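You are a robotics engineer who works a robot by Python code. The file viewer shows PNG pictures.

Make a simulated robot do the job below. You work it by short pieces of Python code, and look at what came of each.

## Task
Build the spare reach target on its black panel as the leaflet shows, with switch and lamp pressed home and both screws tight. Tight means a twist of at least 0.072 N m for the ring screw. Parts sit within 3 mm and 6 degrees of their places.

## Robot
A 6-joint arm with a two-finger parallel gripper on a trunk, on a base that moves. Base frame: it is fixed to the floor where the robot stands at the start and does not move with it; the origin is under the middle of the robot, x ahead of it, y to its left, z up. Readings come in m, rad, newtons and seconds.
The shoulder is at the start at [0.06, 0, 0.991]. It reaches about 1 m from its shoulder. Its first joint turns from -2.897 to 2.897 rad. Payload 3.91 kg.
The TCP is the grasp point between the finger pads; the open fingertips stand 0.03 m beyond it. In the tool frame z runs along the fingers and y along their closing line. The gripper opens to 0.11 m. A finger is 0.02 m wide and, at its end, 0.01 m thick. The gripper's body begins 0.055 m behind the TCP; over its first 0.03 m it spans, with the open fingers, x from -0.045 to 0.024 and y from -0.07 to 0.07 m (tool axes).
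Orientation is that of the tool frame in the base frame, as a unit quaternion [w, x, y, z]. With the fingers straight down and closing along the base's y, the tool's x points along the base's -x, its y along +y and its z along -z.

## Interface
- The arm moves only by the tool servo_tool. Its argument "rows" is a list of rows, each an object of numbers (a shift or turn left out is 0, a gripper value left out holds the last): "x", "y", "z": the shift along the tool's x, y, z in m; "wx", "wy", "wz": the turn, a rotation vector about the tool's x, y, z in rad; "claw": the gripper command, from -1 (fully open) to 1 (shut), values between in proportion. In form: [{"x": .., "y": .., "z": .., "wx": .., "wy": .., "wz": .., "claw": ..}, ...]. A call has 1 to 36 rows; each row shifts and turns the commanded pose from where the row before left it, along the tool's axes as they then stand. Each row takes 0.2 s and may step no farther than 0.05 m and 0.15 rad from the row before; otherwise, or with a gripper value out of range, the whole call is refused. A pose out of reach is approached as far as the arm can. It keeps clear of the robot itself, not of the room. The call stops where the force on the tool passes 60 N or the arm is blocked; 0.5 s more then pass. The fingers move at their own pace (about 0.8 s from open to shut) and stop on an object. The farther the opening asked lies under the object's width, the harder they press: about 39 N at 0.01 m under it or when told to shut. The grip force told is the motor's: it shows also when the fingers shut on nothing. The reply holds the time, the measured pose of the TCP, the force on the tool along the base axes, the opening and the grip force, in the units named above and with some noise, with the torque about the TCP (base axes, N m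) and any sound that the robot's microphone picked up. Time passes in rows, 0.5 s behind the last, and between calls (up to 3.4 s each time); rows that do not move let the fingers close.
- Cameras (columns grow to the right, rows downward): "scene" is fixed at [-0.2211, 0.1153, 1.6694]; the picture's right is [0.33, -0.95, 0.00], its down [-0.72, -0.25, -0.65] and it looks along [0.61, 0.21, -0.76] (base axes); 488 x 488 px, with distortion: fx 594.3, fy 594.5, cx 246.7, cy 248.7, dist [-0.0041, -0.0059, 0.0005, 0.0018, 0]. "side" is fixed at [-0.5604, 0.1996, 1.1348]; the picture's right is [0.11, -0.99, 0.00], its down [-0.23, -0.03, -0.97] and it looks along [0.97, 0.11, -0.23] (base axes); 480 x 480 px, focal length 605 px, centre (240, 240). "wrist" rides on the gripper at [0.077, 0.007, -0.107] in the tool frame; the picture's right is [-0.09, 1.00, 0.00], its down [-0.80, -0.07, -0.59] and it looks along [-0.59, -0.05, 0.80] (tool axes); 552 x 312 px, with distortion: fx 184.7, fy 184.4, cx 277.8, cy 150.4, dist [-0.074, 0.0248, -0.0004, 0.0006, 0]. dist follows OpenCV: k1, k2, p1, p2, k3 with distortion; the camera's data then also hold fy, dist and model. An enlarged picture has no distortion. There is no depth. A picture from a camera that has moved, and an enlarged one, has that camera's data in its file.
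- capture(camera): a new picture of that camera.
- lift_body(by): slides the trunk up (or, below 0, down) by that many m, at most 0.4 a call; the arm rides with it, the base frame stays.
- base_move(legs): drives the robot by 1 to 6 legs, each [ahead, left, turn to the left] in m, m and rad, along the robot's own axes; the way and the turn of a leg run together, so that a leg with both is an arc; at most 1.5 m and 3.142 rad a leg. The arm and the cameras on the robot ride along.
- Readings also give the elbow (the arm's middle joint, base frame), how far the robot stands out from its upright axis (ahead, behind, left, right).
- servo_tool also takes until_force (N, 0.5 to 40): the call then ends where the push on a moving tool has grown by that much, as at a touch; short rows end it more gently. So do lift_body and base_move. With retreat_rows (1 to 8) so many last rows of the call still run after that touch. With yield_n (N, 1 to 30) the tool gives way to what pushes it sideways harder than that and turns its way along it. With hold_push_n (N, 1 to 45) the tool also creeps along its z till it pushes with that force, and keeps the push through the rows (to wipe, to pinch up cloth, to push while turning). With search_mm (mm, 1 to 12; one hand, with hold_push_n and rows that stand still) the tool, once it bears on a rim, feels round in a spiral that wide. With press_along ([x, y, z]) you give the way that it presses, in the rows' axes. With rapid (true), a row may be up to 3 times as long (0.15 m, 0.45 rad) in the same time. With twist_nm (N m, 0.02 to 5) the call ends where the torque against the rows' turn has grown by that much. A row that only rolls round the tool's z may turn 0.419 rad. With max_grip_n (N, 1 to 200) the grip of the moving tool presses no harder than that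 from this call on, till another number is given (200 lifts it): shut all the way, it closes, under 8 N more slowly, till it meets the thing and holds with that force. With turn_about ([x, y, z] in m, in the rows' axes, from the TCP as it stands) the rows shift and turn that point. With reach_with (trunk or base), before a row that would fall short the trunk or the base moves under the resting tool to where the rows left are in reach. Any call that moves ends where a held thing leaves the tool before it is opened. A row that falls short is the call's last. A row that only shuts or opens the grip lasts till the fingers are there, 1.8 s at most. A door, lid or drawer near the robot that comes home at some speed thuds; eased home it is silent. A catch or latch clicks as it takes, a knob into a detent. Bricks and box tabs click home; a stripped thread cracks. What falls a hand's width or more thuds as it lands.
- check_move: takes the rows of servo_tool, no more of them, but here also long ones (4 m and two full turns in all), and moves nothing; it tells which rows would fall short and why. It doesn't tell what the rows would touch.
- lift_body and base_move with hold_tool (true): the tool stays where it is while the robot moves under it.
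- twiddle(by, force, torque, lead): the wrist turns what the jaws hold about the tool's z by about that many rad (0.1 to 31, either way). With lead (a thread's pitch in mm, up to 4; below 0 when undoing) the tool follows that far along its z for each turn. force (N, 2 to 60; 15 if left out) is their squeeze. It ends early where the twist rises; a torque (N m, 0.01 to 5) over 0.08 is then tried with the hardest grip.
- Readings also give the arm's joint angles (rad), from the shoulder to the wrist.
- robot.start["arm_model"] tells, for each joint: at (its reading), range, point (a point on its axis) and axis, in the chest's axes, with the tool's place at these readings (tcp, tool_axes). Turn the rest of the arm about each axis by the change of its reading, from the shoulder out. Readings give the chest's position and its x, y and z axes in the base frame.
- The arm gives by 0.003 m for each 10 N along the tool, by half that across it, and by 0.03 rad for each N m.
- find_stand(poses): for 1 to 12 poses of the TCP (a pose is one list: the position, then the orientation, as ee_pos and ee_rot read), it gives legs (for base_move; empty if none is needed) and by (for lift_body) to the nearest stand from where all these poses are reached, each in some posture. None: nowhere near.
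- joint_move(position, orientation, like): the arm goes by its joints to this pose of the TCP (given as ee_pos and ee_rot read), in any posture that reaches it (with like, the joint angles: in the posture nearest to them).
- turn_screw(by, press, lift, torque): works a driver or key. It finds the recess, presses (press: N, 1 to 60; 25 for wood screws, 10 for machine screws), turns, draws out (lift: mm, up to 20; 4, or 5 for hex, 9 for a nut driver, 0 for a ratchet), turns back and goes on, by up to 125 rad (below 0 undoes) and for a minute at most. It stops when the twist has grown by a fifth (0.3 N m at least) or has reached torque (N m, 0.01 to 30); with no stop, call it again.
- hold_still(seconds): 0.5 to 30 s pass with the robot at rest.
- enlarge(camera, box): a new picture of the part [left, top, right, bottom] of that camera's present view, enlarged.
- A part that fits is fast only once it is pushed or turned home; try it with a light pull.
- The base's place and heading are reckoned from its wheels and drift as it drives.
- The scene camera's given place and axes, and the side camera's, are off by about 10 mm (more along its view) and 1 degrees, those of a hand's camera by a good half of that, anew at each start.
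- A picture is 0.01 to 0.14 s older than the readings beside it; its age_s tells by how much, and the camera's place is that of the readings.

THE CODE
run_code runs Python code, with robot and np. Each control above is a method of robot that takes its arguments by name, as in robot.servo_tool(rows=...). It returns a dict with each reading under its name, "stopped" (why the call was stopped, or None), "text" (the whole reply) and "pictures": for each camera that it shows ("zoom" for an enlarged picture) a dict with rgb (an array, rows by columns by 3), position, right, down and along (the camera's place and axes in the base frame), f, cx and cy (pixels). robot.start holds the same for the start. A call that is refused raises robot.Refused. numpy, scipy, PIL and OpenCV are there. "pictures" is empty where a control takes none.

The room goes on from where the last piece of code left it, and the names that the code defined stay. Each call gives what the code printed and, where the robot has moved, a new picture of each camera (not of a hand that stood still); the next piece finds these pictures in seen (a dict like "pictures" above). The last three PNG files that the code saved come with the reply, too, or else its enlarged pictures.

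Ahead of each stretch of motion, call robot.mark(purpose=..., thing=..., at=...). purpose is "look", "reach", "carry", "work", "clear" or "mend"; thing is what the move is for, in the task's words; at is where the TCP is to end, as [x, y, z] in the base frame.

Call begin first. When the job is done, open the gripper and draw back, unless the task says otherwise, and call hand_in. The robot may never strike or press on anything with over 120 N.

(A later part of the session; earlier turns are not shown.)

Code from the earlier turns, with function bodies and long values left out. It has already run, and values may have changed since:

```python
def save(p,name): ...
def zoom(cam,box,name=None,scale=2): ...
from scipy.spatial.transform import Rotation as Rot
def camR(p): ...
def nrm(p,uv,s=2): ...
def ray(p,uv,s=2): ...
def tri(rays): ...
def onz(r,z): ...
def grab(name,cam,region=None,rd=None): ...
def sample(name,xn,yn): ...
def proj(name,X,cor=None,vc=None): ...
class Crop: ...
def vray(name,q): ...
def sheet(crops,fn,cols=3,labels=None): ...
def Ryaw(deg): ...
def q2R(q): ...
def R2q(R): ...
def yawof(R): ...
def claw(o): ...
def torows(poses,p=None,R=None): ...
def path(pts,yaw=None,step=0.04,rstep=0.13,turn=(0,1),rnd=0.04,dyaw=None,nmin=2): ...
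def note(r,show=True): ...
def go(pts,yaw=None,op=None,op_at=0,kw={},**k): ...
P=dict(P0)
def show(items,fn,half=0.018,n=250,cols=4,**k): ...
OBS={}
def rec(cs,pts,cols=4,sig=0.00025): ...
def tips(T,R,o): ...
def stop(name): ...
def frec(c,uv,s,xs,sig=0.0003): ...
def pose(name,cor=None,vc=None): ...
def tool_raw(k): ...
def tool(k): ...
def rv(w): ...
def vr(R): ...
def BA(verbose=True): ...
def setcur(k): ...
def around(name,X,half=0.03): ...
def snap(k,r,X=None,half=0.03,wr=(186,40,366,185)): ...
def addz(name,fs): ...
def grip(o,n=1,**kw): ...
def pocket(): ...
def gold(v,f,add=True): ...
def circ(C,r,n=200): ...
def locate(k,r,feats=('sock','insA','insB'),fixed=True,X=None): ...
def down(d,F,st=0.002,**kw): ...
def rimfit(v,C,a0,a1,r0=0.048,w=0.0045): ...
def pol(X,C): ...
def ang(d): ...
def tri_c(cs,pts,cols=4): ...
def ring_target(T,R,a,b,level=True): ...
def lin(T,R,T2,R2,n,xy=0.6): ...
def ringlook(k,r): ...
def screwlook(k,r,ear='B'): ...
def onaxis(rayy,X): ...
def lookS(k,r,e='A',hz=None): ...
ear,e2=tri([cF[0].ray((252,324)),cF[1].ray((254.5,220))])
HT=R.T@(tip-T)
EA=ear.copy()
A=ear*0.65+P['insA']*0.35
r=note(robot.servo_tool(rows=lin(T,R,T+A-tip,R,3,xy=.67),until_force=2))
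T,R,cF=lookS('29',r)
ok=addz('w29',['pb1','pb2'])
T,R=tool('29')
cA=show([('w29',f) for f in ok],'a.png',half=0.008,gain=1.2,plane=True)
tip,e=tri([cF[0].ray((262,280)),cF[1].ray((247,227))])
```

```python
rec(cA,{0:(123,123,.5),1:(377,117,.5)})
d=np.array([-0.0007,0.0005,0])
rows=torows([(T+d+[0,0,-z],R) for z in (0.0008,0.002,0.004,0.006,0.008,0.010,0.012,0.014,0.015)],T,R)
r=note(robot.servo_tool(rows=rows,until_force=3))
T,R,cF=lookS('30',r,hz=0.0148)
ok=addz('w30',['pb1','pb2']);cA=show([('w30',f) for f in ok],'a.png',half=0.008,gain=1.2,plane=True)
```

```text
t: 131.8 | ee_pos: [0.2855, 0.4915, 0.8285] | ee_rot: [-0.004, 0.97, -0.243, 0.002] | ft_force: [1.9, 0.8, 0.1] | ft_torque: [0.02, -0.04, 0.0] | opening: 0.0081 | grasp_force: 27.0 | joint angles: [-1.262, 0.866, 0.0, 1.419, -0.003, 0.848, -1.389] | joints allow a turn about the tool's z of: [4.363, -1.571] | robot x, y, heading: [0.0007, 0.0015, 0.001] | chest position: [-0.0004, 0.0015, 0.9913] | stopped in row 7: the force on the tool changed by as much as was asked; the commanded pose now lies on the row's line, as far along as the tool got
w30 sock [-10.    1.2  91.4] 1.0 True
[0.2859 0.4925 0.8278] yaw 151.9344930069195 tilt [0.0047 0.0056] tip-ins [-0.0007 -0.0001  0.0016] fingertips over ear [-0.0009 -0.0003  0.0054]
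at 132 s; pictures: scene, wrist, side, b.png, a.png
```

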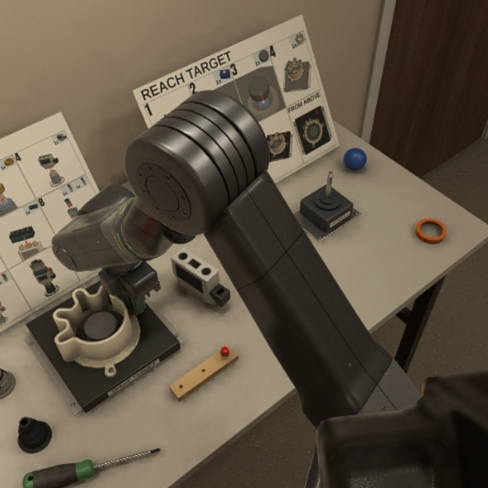

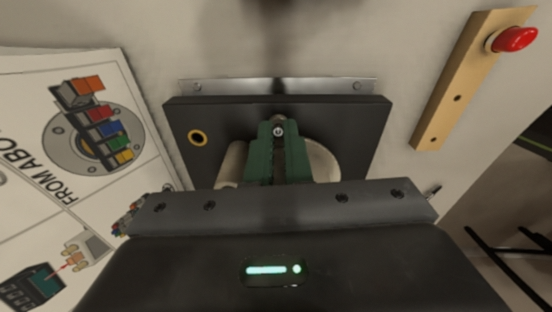

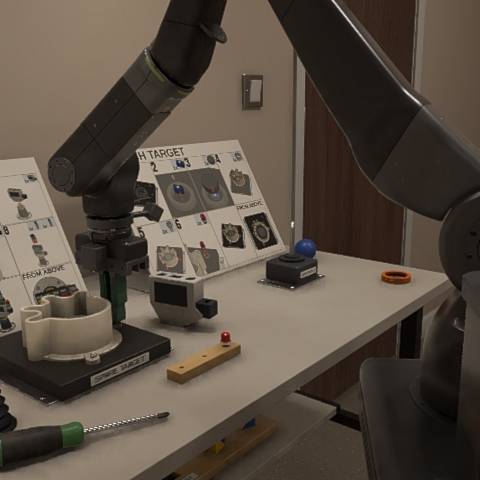

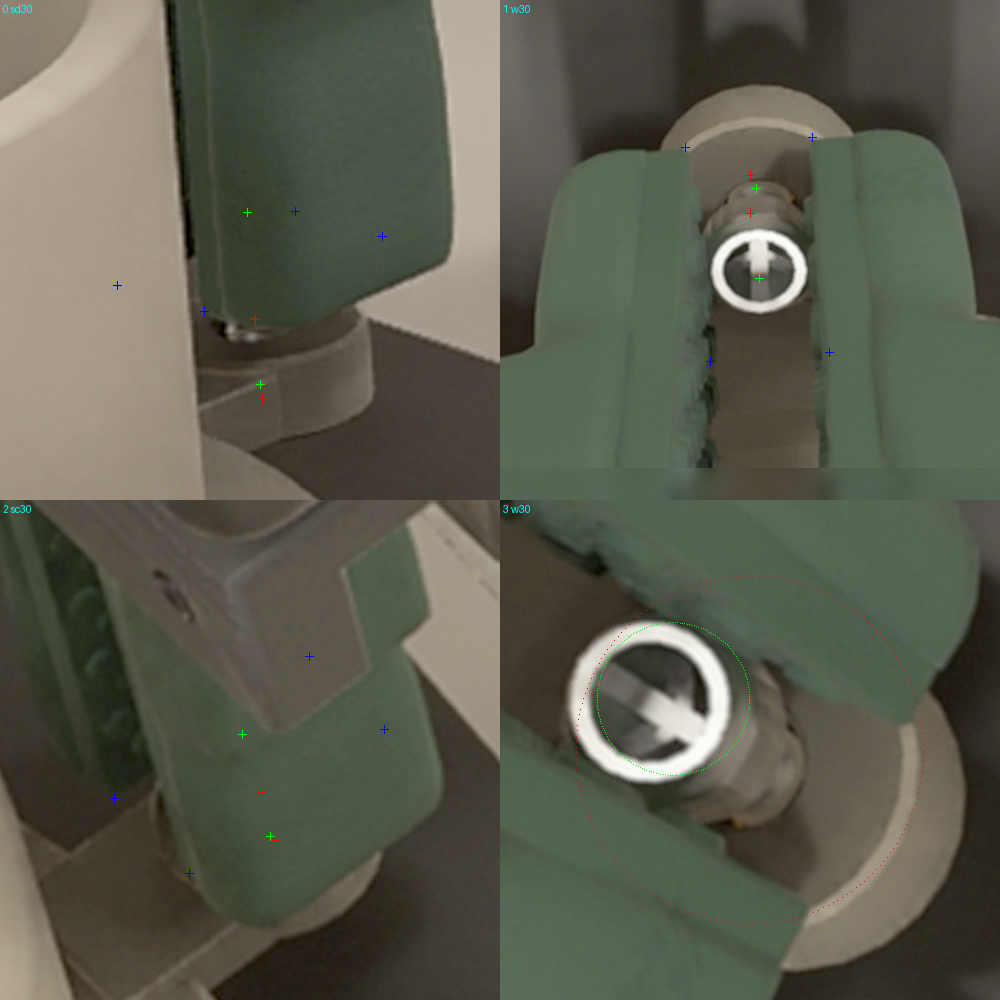

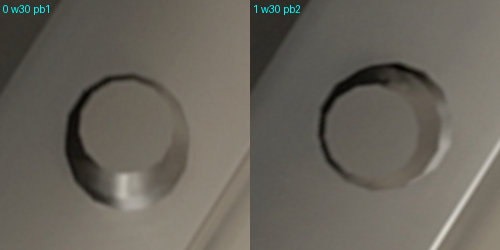

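```python
rec(cA,{0:(126,126,.5),1:(372,130,.5)});frec(cF[2],(112,298),-1,-1,0.0003);BA(False);T,R=tool('30')
print(T,'fingertips over ear',T+R@[0,0,.03]-P['insA']-[0,0,.0069],R[:2,2]);print('head on axis',onaxis(cF[1].ray((259,271)),P['insA']))
for z in(.0148,.0155,.0165): print(z,onz(cF[1].ray((259,271)),P['insA'][2]+z)-P['insA'])
def toolcrop(k,half=0.008,n=500): T,R=tool(k);return Crop('w'+k,T+R@[0,0,0.03],half,n,gain=1.5)
sheet([toolcrop('29'),toolcrop('30'),Crop('sd30',P['insA']+[0,0,.008],0.01,500,gain=2).dots(circ(P['insA']+[0,0,.0069],.0036)).dots(circ(P['insA']+[0,0,.0069],.0025)),toolcrop('23')],'a.png',2)
```

```text
[0.2858 0.4927 0.8275] fingertips over ear [-0.001   0.      0.0051] [0.0047 0.0056]
head on axis (np.float64(0.016145409566674762), np.float64(0.00046612060743887084))
0.0148 [-0.0009  0.      0.0148]
0.0155 [-0.0006 -0.0002  0.0155]
0.0165 [-0.0001 -0.0005  0.0165]
at 132 s; pictures: a.png
```

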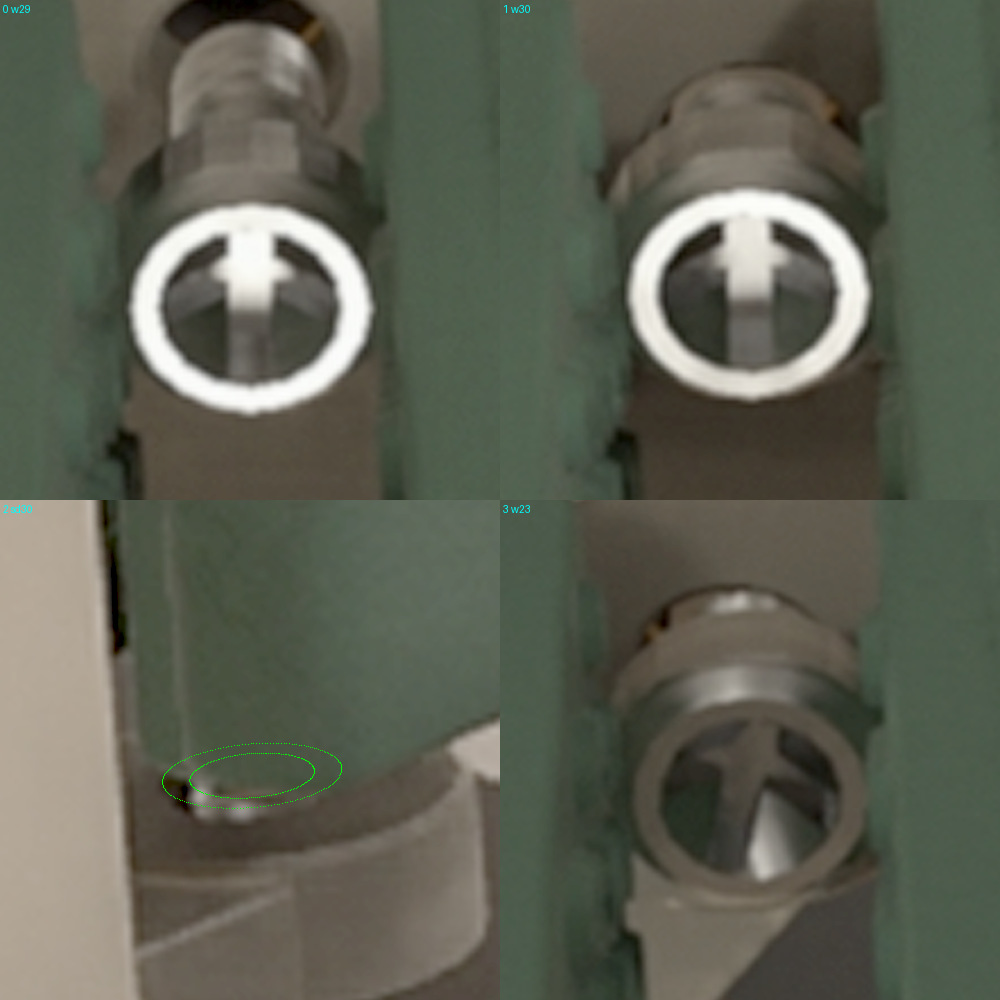

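```python
robot.mark(purpose='work',thing='second ring screw',at=[float(P['insA'][0]),float(P['insA'][1]),0.8235])
d=np.array([0.0008,0.0001,0])
r=note(robot.servo_tool(rows=torows([(T+d,R),(T+d+[0,0,-0.0008],R),(T+d+[0,0,-0.0016],R)],T,R)+[{},{}]))
T,R,cF=lookS('31',r,hz=0.0148)
ok=addz('w31',['pb1','pb2']);cA=show([('w31',f) for f in ok],'a.png',half=0.008,gain=1.2,plane=True)
sheet([toolcrop('30'),toolcrop('31')],'c.png',2)
```

```text
t: 132.9 | ee_pos: [0.2856, 0.4919, 0.826] | ee_rot: [-0.002, 0.97, -0.242, 0.0] | ft_force: [0.6, 1.7, -0.1] | mean force: [0.37, 1.39, 0.25] | ft_torque: [0.05, -0.01, 0.01] | opening: 0.0081 | grasp_force: 26.9 | joint angles: [-1.26, 0.869, 0.0, 1.417, -0.002, 0.85, -1.391] | joints allow a turn about the tool's z of: [4.363, -1.571] | robot x, y, heading: [0.0007, 0.0015, 0.001] | chest position: [-0.0005, 0.0014, 0.9913]
w31 sock [-5.8 12.  90.7] 1.0 True
[0.2862 0.4929 0.8262] yaw 151.95622826921056 tilt [0.0016 0.0033] tip-ins [-0.0005  0.0002 -0.0001] fingertips over ear [-0.0007  0.0001  0.0038]
at 133 s; pictures: scene, wrist, side, b.png, a.png, c.png
```

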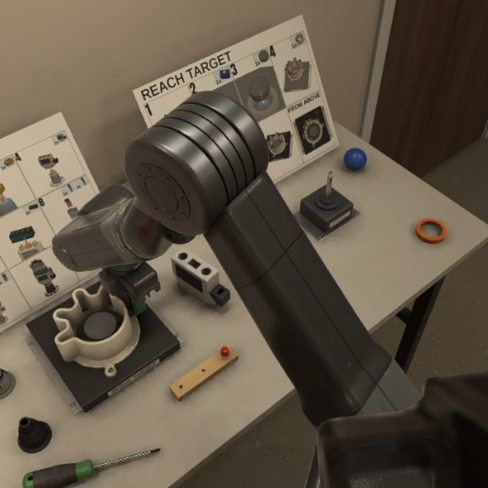

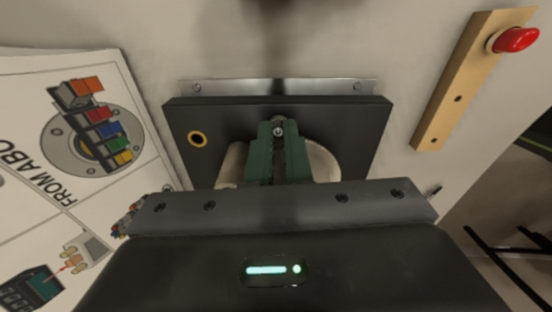

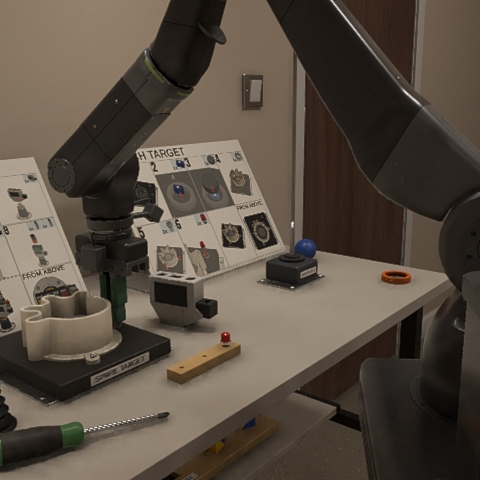

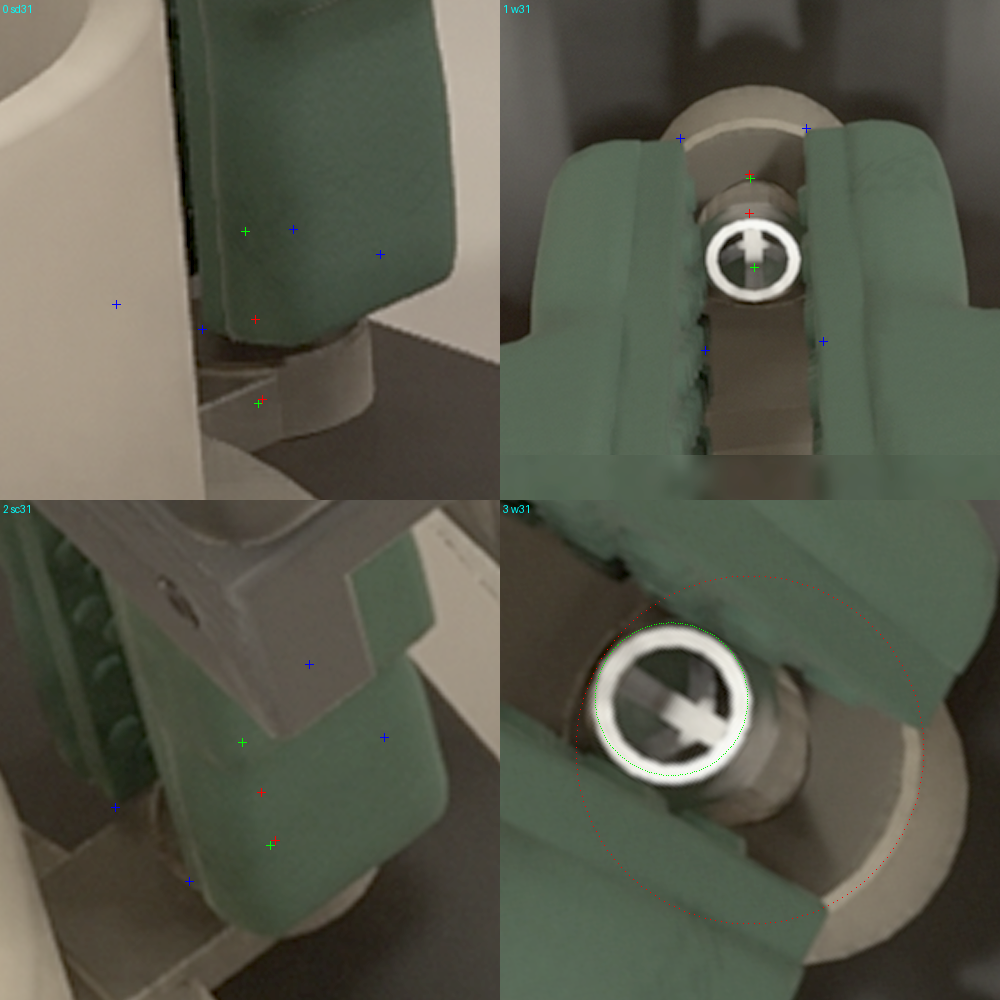

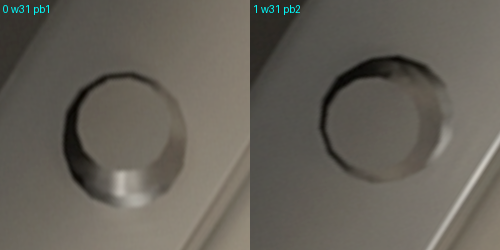

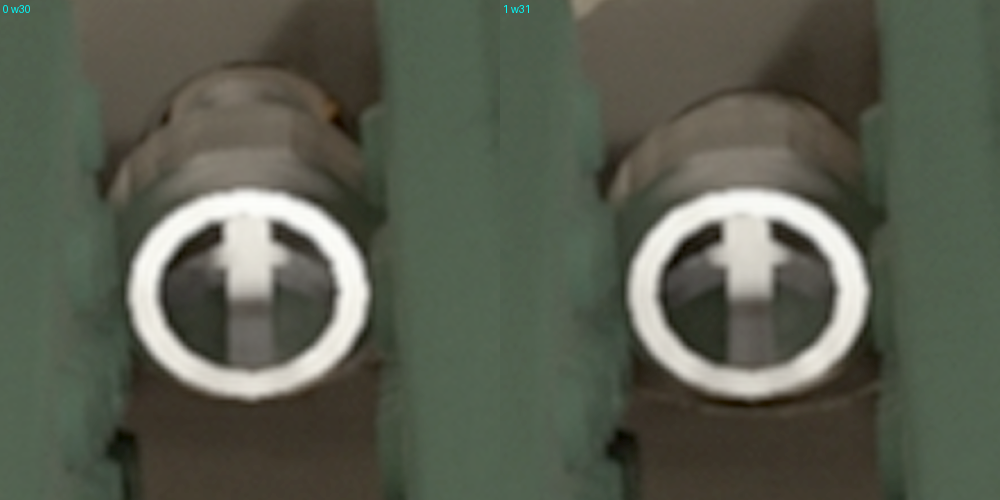

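```python
rec(cA,{0:(123,124,.5),1:(374,123,.5)});frec(cF[2],(117,304),-1,-1,0.0003);BA(False);T,R=tool('31');print(T,onaxis(cF[1].ray((253,260)),P['insA']))
r=note(robot.servo_tool(rows=torows([(T+[0.0003,0.0002,-0.001],R)],T,R)))
r=note(robot.twiddle(by=6.0,force=15,lead=0.6))
T,R,cF=lookS('32',r,hz=0.0140)
ok=addz('w32',['pb1','pb2']);cA=show([('w32',f) for f in ok],'a.png',half=0.008,gain=1.2,plane=True)
```

```text
[0.2862 0.4928 0.8263] (np.float64(0.01440842304609058), np.float64(0.00016613055986359842))
t: 133.3 | ee_pos: [0.2857, 0.4919, 0.8258] | ee_rot: [-0.002, 0.97, -0.242, 0.0] | ft_force: [-1.7, 1.3, 2.3] | ft_torque: [0.02, 0.05, 0.02] | opening: 0.0081 | grasp_force: 27.0 | joint angles: [-1.26, 0.871, 0.0, 1.415, -0.002, 0.85, -1.393] | joints allow a turn about the tool's z of: [4.363, -1.571] | robot x, y, heading: [0.0007, 0.0015, 0.001] | chest position: [-0.0006, 0.0013, 0.9913]
t: 145.5 | ee_pos: [0.2861, 0.4934, 0.8242] | ee_rot: [0.002, 0.101, 0.995, 0.001] | ft_force: [0.6, -0.2, 0.2] | mean force: [0.21, 0.9, -0.43] | ft_torque: [-0.01, -0.01, 0.01] | opening: 0.0151 | grasp_force: 0.1 | joint angles: [-1.26, 0.873, 0.0, 1.415, -0.003, 0.848, 1.466] | robot x, y, heading: [0.0007, 0.0015, 0.001] | chest position: [-0.0005, 0.0013, 0.9913] | fingers rolled: 6.004 | strokes: 3
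w32 sock [-40.6 -13.6  90.5] 0.1 False
[0.2861 0.4929 0.8249] yaw -11.76195645710054 tilt [0.0038 0.0004] tip-ins [-0.0007 -0.     -0.0014] fingertips over ear [-0.0006  0.0002  0.0025]
at 146 s; pictures: scene, wrist, side, b.png, a.png
```

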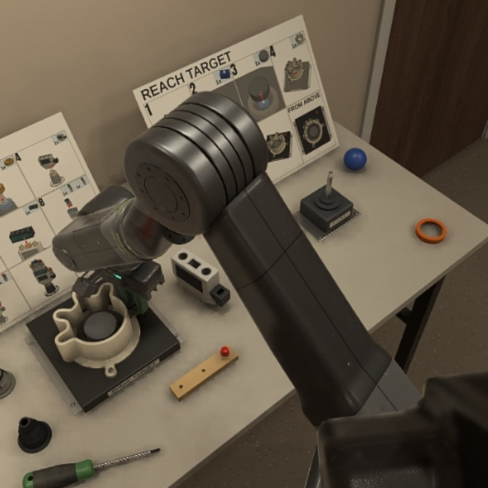

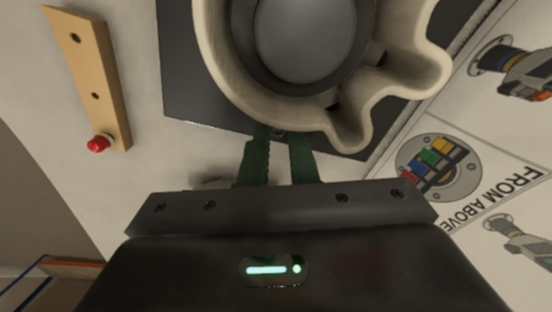

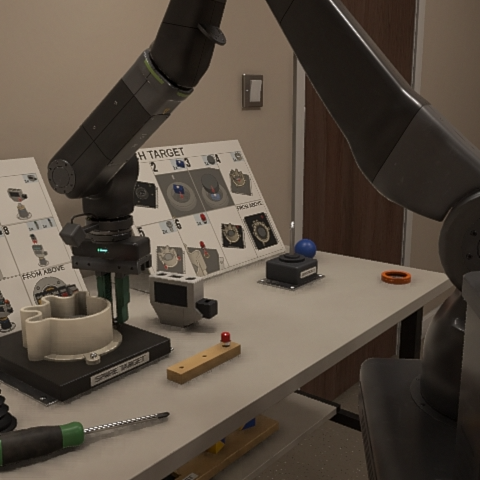

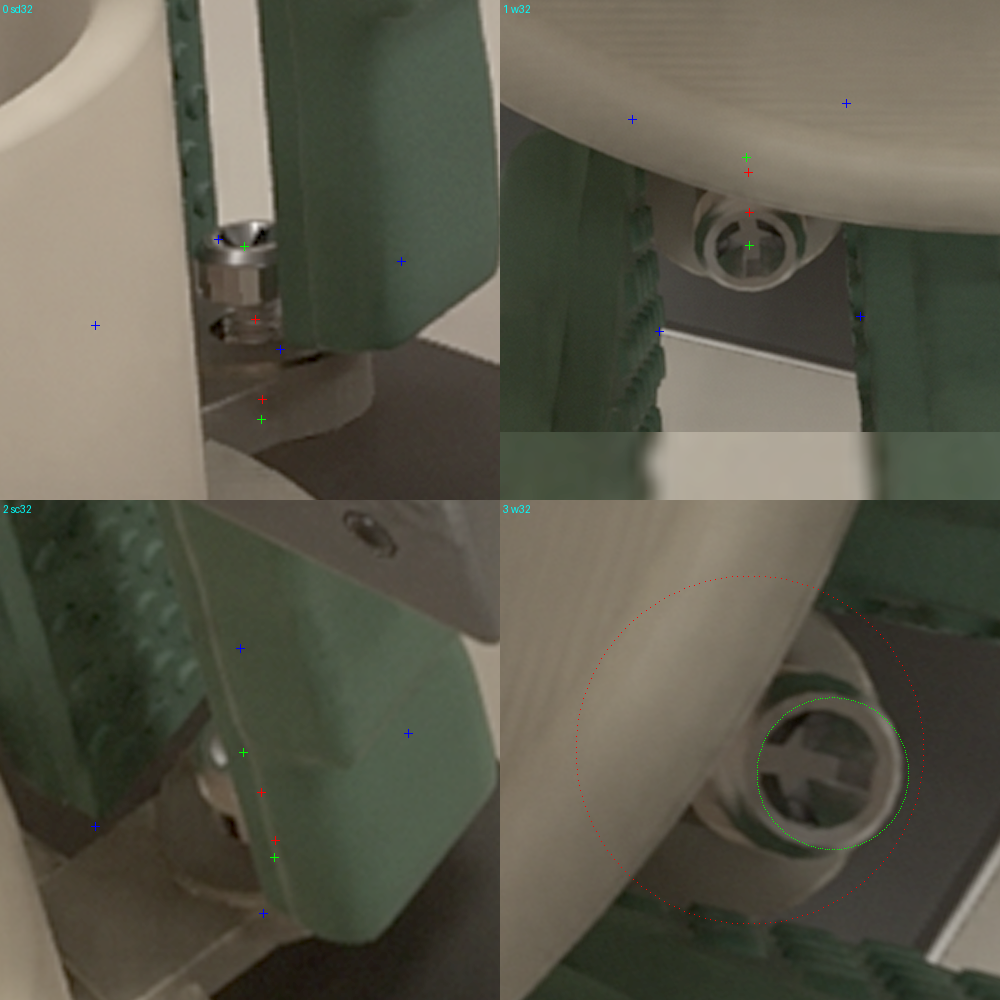

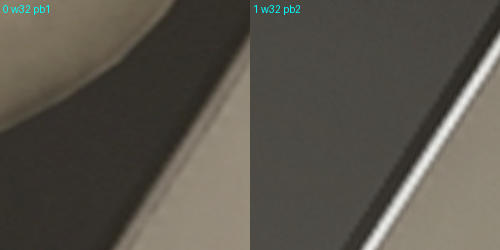

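```python
frec(cF[2],(99,322),1,1,0.0003);frec(cF[0],(282,345),-1,1,0.0003);BA(False);T,R=tool('32')
print(T,'fingertips over ear',T+R@[0,0,.03]-P['insA']-[0,0,.0069]);h=onaxis(cF[0].ray((244,234)),P['insA']);print(h,tri([cF[0].ray((244,234)),cF[1].ray((250,250))])[0]-P['insA'])
def headsheet(v,e,z,fn='a.png'):
    I=P['ins'+e];return Crop(v,I+[0,0,.010],0.01,500,gain=1.8).dots(circ(I+[0,0,z],.0036)).dots(circ(I+[0,0,z-.0039],.00455),(255,0,0))
grab('sd32','side',(55,315,135,395))
sheet([headsheet('sd32','A',0.0141),headsheet('sd32','B',0.0115)],'a.png',2)
```

```text
[0.2863 0.4929 0.8251] fingertips over ear [-0.0005  0.0001  0.0027]
(np.float64(0.014332739394722238), np.float64(0.00037536355801483495)) [-0.0007  0.0002  0.0145]
at 146 s; pictures: a.png
```

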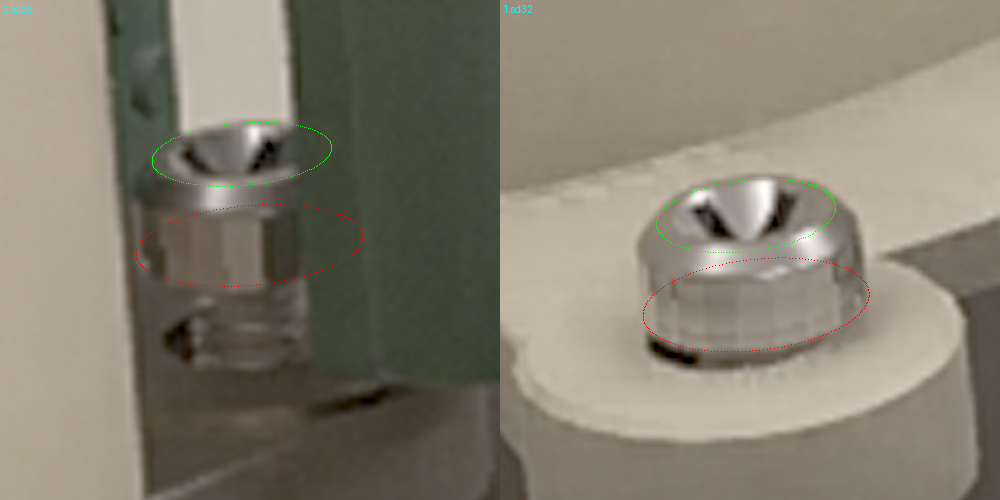

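```python
r=note(robot.twiddle(by=31,force=15,lead=0.37,torque=0.12))
T,R,cF=lookS('33',r,hz=0.0107)
grab('sd33','side',(55,315,135,395))
sheet([headsheet('sd33','A',0.0107),headsheet('sd33','B',0.0115)],'a.png',2)
```

```text
t: 202.9 | ee_pos: [0.2867, 0.4936, 0.822] | ee_rot: [-0.002, 0.597, 0.802, 0.001] | ft_force: [0.1, 0.2, 0.1] | mean force: [0.2, -0.75, -0.53] | ft_torque: [-0.01, -0.03, -0.01] | opening: 0.016 | grasp_force: 0.0 | joint angles: [-1.258, 0.876, 0.0, 1.414, 0.003, 0.845, 2.536] | robot x, y, heading: [0.0007, 0.0015, 0.001] | chest position: [-0.0005, 0.0013, 0.9913] | fingers rolled: 26.18 | strokes: 9
w33 sock [-0.7 -2.8 90.3] 1.0 True
[0.2868 0.4932 0.8224] yaw -73.31973341864953 tilt [-0.0015  0.0047] tip-ins [-0.0003  0.0007 -0.0039] fingertips over ear [-0.0001  0.0006  0.    ]
at 203 s; pictures: scene, wrist, side, b.png, a.png
```

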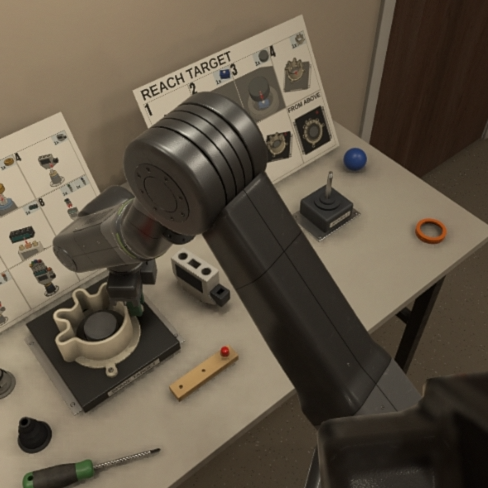

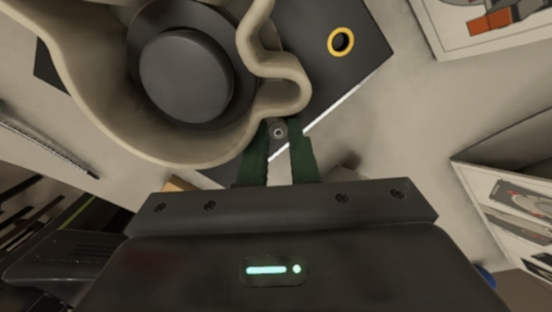

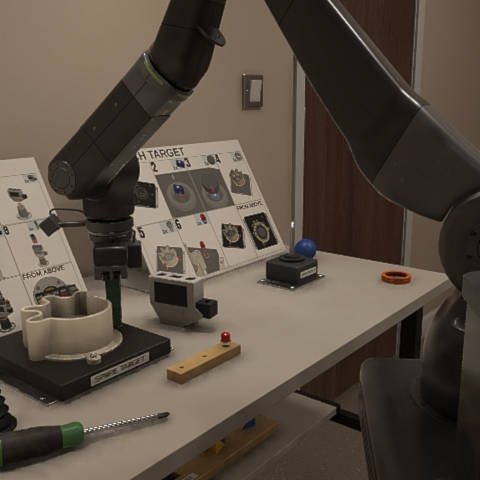

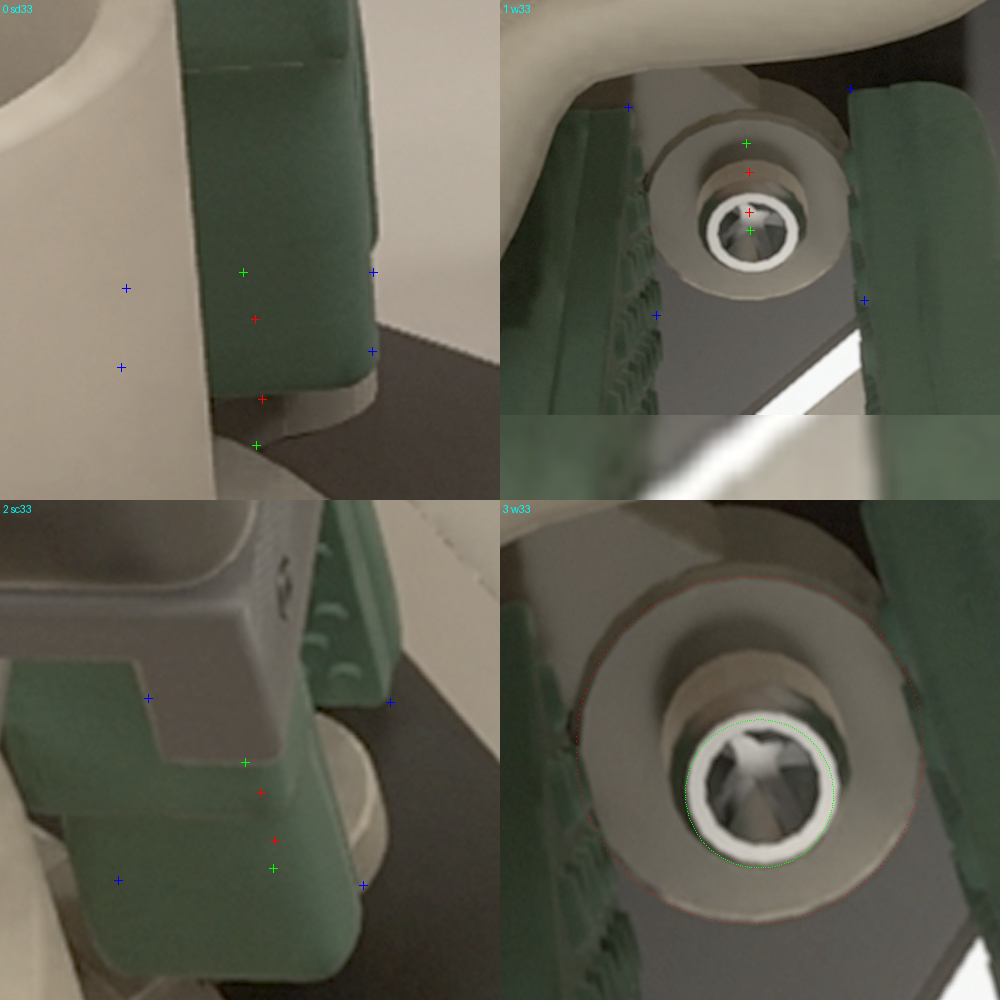

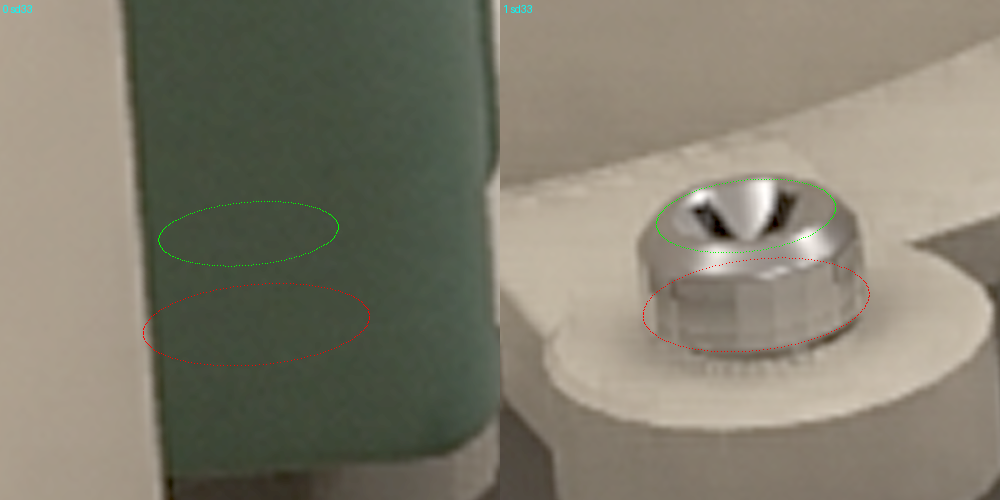

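```python
print({k:v for k,v in r.items() if k not in('pictures',)})
frec(cF[2],(389,205),1,-1,0.0003);BA(False);T,R=tool('33');print(T,'fingertips over ear',T+R@[0,0,.03]-P['insA']-[0,0,.0069]);print(onaxis(cF[1].ray((252,232)),P['insA']))
```

```text
{'stopped': None, 'text': 't: 202.9\nee_pos: [0.2867, 0.4936, 0.822]\nee_rot: [-0.002, 0.597, 0.802, 0.001]\nft_force: [0.1, 0.2, 0.1]\nmean force: [0.2, -0.75, -0.53]\nft_torque: [-0.01, -0.03, -0.01]\nopening: 0.016\ngrasp_force: 0.0\njoint angles: [-1.258, 0.876, 0.0, 1.414, 0.003, 0.845, 2.536]\nelbow: [0.1552, 0.2862, 1.3049]\ntrunk travel left (down, up): [-0.406, 0.134]\nrobot x, y, heading: [0.0007, 0.0015, 0.001]\nstands out: [0.347, 0.28, 0.594, 0.28]\nchest position: [-0.0005, 0.0013, 0.9913]\nchest axes: [[1.0, 0.0, -0.0002], [0.0, 1.0, -0.0019], [0.0002, 0.0019, 1.0]]\nfingers rolled: 26.18\nstrokes: 9', 't': 202.9, 'ee_pos': [0.2867, 0.4936, 0.822], 'ee_rot': [-0.002, 0.597, 0.802, 0.001], 'ft_force': [0.1, 0.2, 0.1], 'mean force': [0.2, -0.75, -0.53], 'ft_torque': [-0.01, -0.03, -0.01], 'opening': 0.016, 'grasp_force': 0.0, 'joint angles': [-1.258, 0.876, 0.0, 1.414, 0.003, 0.845, 2.536], 'elbow': [0.1552, 0.2862, 1.3049], 'trunk travel left (down, up)': [-0.406, 0.134], 'robot x, y, heading': [0.0007, 0.0015, 0.001], 'stands out': [0.347, 0.28, 0.594, 0.28], 'chest position': [-0.0005, 0.0013, 0.9913], 'chest axes': [[1.0, 0.0, -0.0002], [0.0, 1.0, -0.0019], [0.0002, 0.0019, 1.0]], 'fingers rolled': 26.18, 'strokes': 9}
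[0.2868 0.4932 0.8223] fingertips over ear [-0.0001  0.0005 -0.0001]
(np.float64(0.01008972005514075), np.float64(0.00018620464991398966))
at 203 s; pictures: none, as the robot has not moved
```

```python
r=note(robot.servo_tool(rows=torows([(T+[0.0001,-0.0003,0.0011],R)],T,R)))
T,R,cF=lookS('34',r,hz=0.0107)
```

```text
t: 203.5 | ee_pos: [0.2869, 0.4927, 0.8249] | ee_rot: [-0.002, 0.597, 0.802, 0.001] | ft_force: [-0.3, -0.4, 0.2] | ft_torque: [0.01, 0.04, 0.0] | opening: 0.0159 | grasp_force: 0.2 | joint angles: [-1.258, 0.874, 0.0, 1.415, 0.003, 0.845, 2.534] | joints allow a turn about the tool's z of: [0.349, -5.411] | robot x, y, heading: [0.0007, 0.0015, 0.001] | chest position: [-0.0005, 0.0013, 0.9913]
w34 sock [ 3.  -5.7 90.9] 1.0 True
[0.2866 0.4927 0.8236] yaw -73.34030566993873 tilt [-0.0007  0.005 ] tip-ins [-0.0005  0.0002 -0.0026] fingertips over ear [-0.0002  0.0001  0.0013]
at 203 s; pictures: scene, wrist, side, b.png
```

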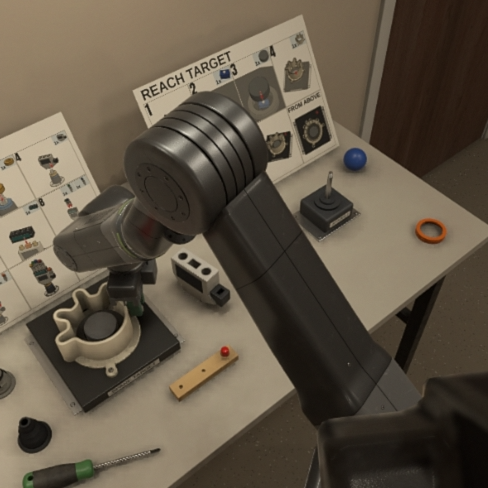

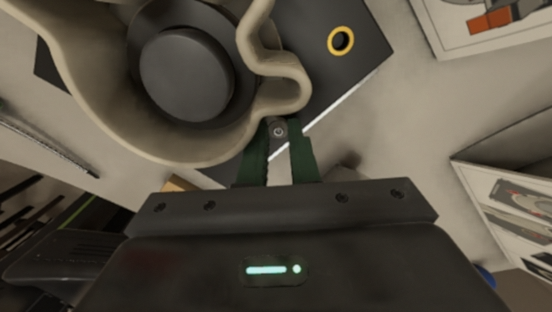

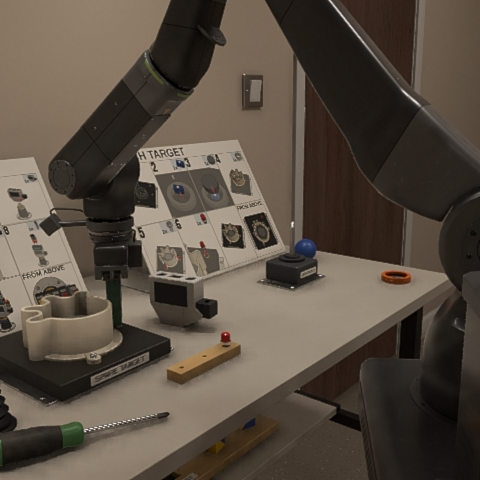

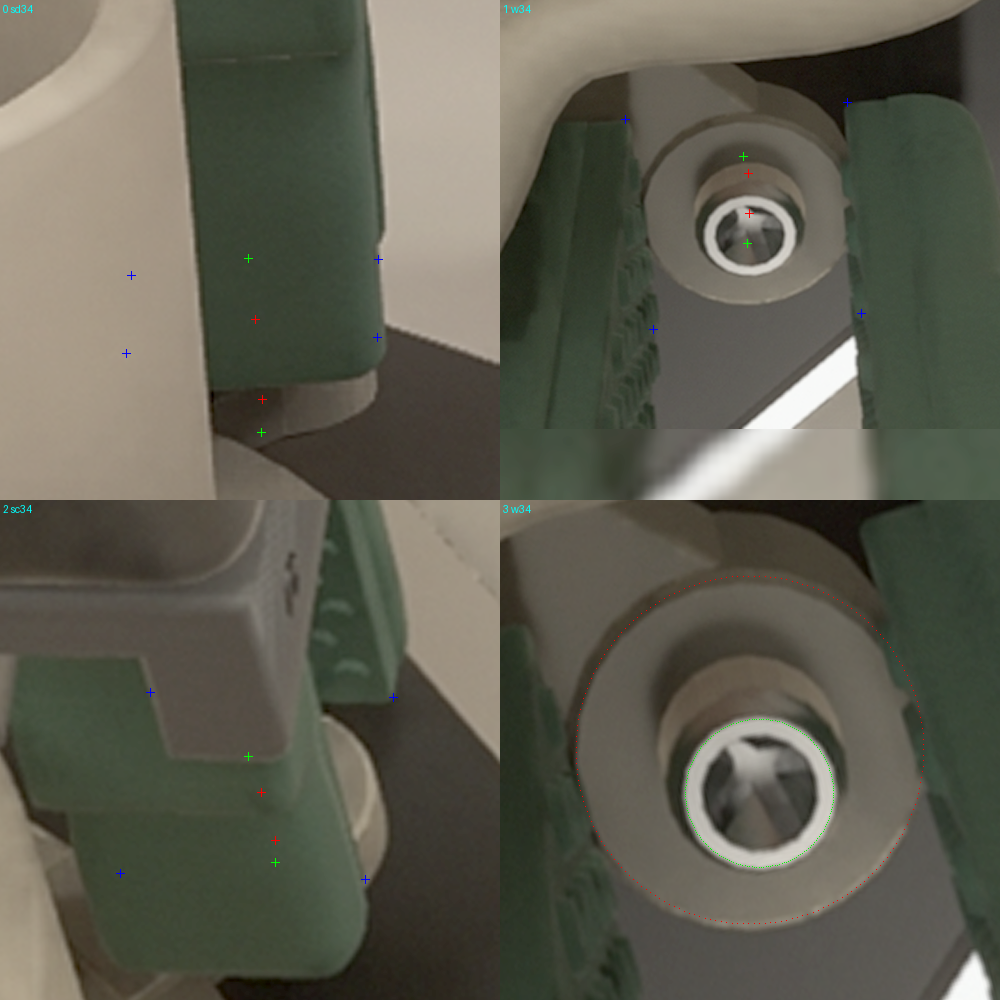

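```python
r=note(robot.twiddle(by=3.1,force=20,lead=0.1,torque=0.12));print(r['stopped'])
T,R,cF=lookS('35',r,hz=0.0107)
```

```text
t: 219.2 | ee_pos: [0.2871, 0.4924, 0.8254] | ee_rot: [0.0, 0.573, 0.82, 0.001] | ft_force: [-0.3, -0.4, -0.1] | mean force: [0.44, 0.38, -0.32] | ft_torque: [0.01, -0.02, -0.06] | opening: 0.0151 | grasp_force: 0.0 | joint angles: [-1.258, 0.874, 0.0, 1.415, 0.002, 0.848, 2.48] | robot x, y, heading: [0.0007, 0.0015, 0.001] | chest position: [-0.0005, 0.0013, 0.9913] | fingers rolled: 3.107 | strokes: 3
None
w35 sock [ 0.1  3.2 91.1] 1.0 True
[0.2868 0.4923 0.8246] yaw -70.01224912373152 tilt [0.0006 0.0021] tip-ins [-0.0003 -0.0004 -0.0016] fingertips over ear [-0.     -0.0005  0.0023]
at 219 s; pictures: scene, wrist, side, b.png
```

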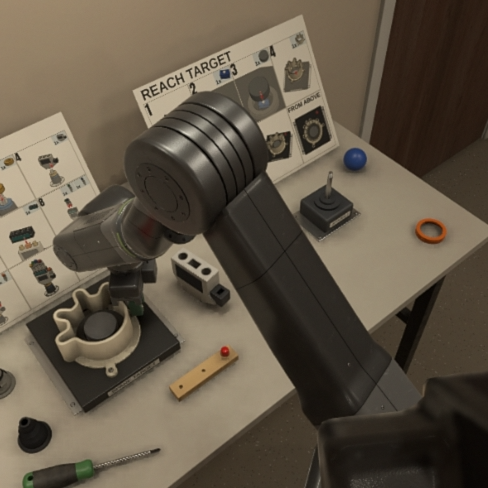

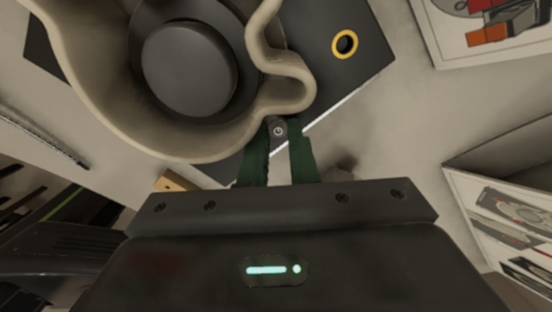

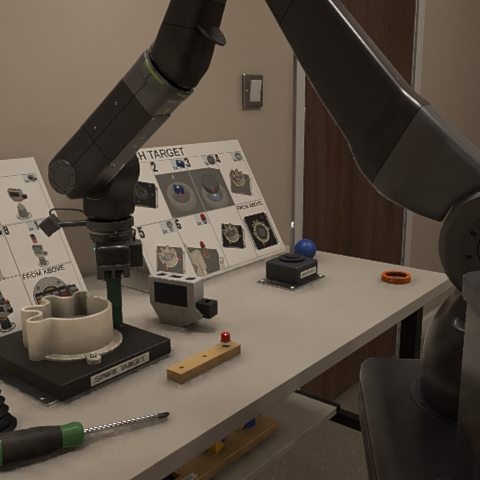

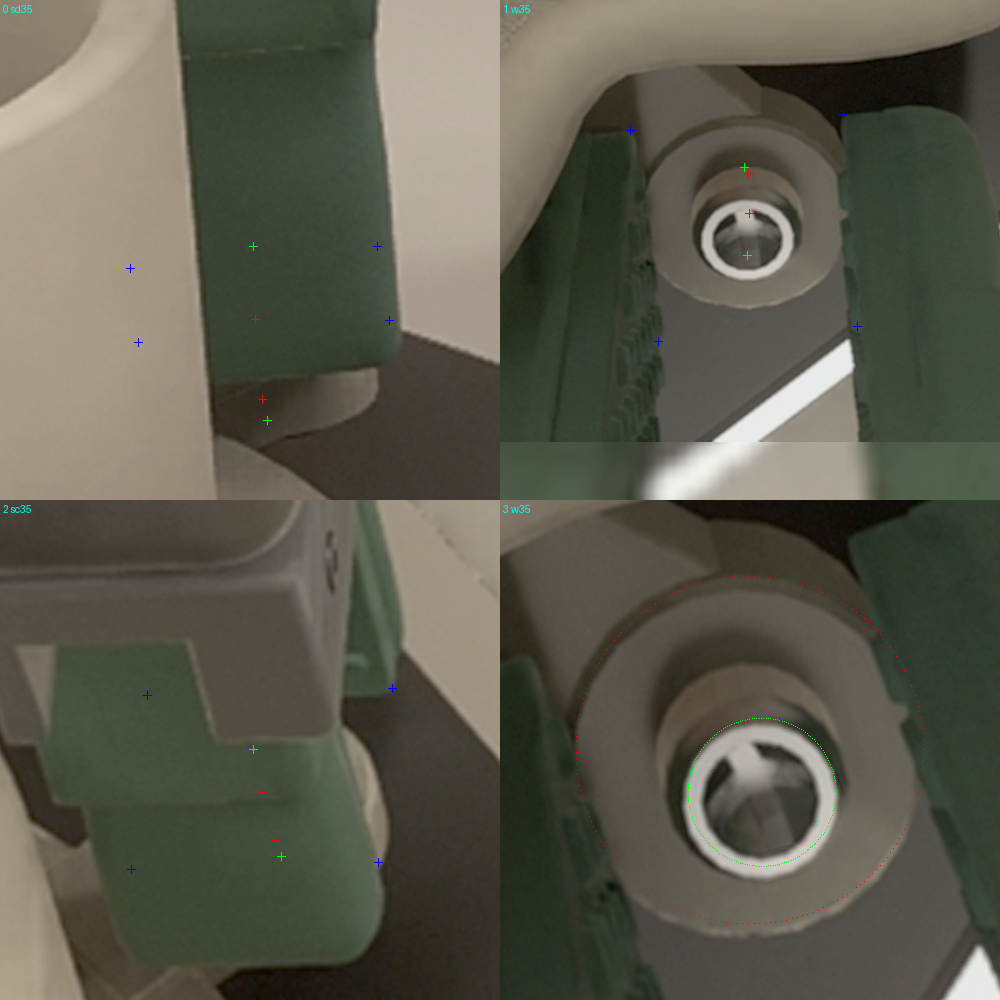

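```python
frec(cF[2],(390,196),1,-1,0.0002)
P['sA']=P['insA']+[0,0,0.0107]
for v,c,uv in (('w35',cF[1],(247.5,240)),): OBS[(v,'sA')]=(c.nr(uv),0.0001)
# the seated head lies on the insert's axis: tie it there with two virtual sightings
for v in('sc0','sd0'): OBS[(v,'sA')]=(proj(v,P['sA']),0.0001)
BA(False);T,R=tool('35');h=T+R@[0,0,.03]-P['insA']-[0,0,.0069];print(T,h)
d=np.array([-h[0],-h[1],0.0007-h[2]])
poses=[(T+d*min(1,i/3),Rot.from_euler('z',0.375*i).as_matrix()@R) for i in range(1,5)]
rows=[dict(wz=-0.375)]*4;rows+=torows([(T+d,poses[-1][1])],T,poses[-1][1])
r=note(robot.servo_tool(rows=rows))
T,R,cF=lookS('36',r,hz=0.0107)
sheet([headsheet('sd36','A',0.0107)],'a.png',2)
```

```text
[0.2868 0.4923 0.8241] [ 0.     -0.0004  0.0017]
t: 220.5 | ee_pos: [0.286, 0.494, 0.8231] | ee_rot: [-0.001, -0.141, 0.99, -0.002] | ft_force: [0.5, 0.8, 0.5] | ft_torque: [0.01, -0.02, 0.02] | opening: 0.0151 | grasp_force: 0.1 | joint angles: [-1.258, 0.88, 0.0, 1.408, 0.0, 0.853, 0.976] | joints allow a turn about the tool's z of: [1.92, -3.84] | robot x, y, heading: [0.0007, 0.0015, 0.001] | chest position: [-0.0005, 0.0013, 0.9913]
w36 sock [  0.6  -1.9 132.5] 0.15 False
[0.2864 0.4933 0.823 ] yaw 16.24174524004272 tilt [-0.0009 -0.0038] tip-ins [-0.0005  0.0001 -0.0033] fingertips over ear [-0.0005  0.0004  0.0006]
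at 220 s; pictures: scene, wrist, side, b.png, a.png
```

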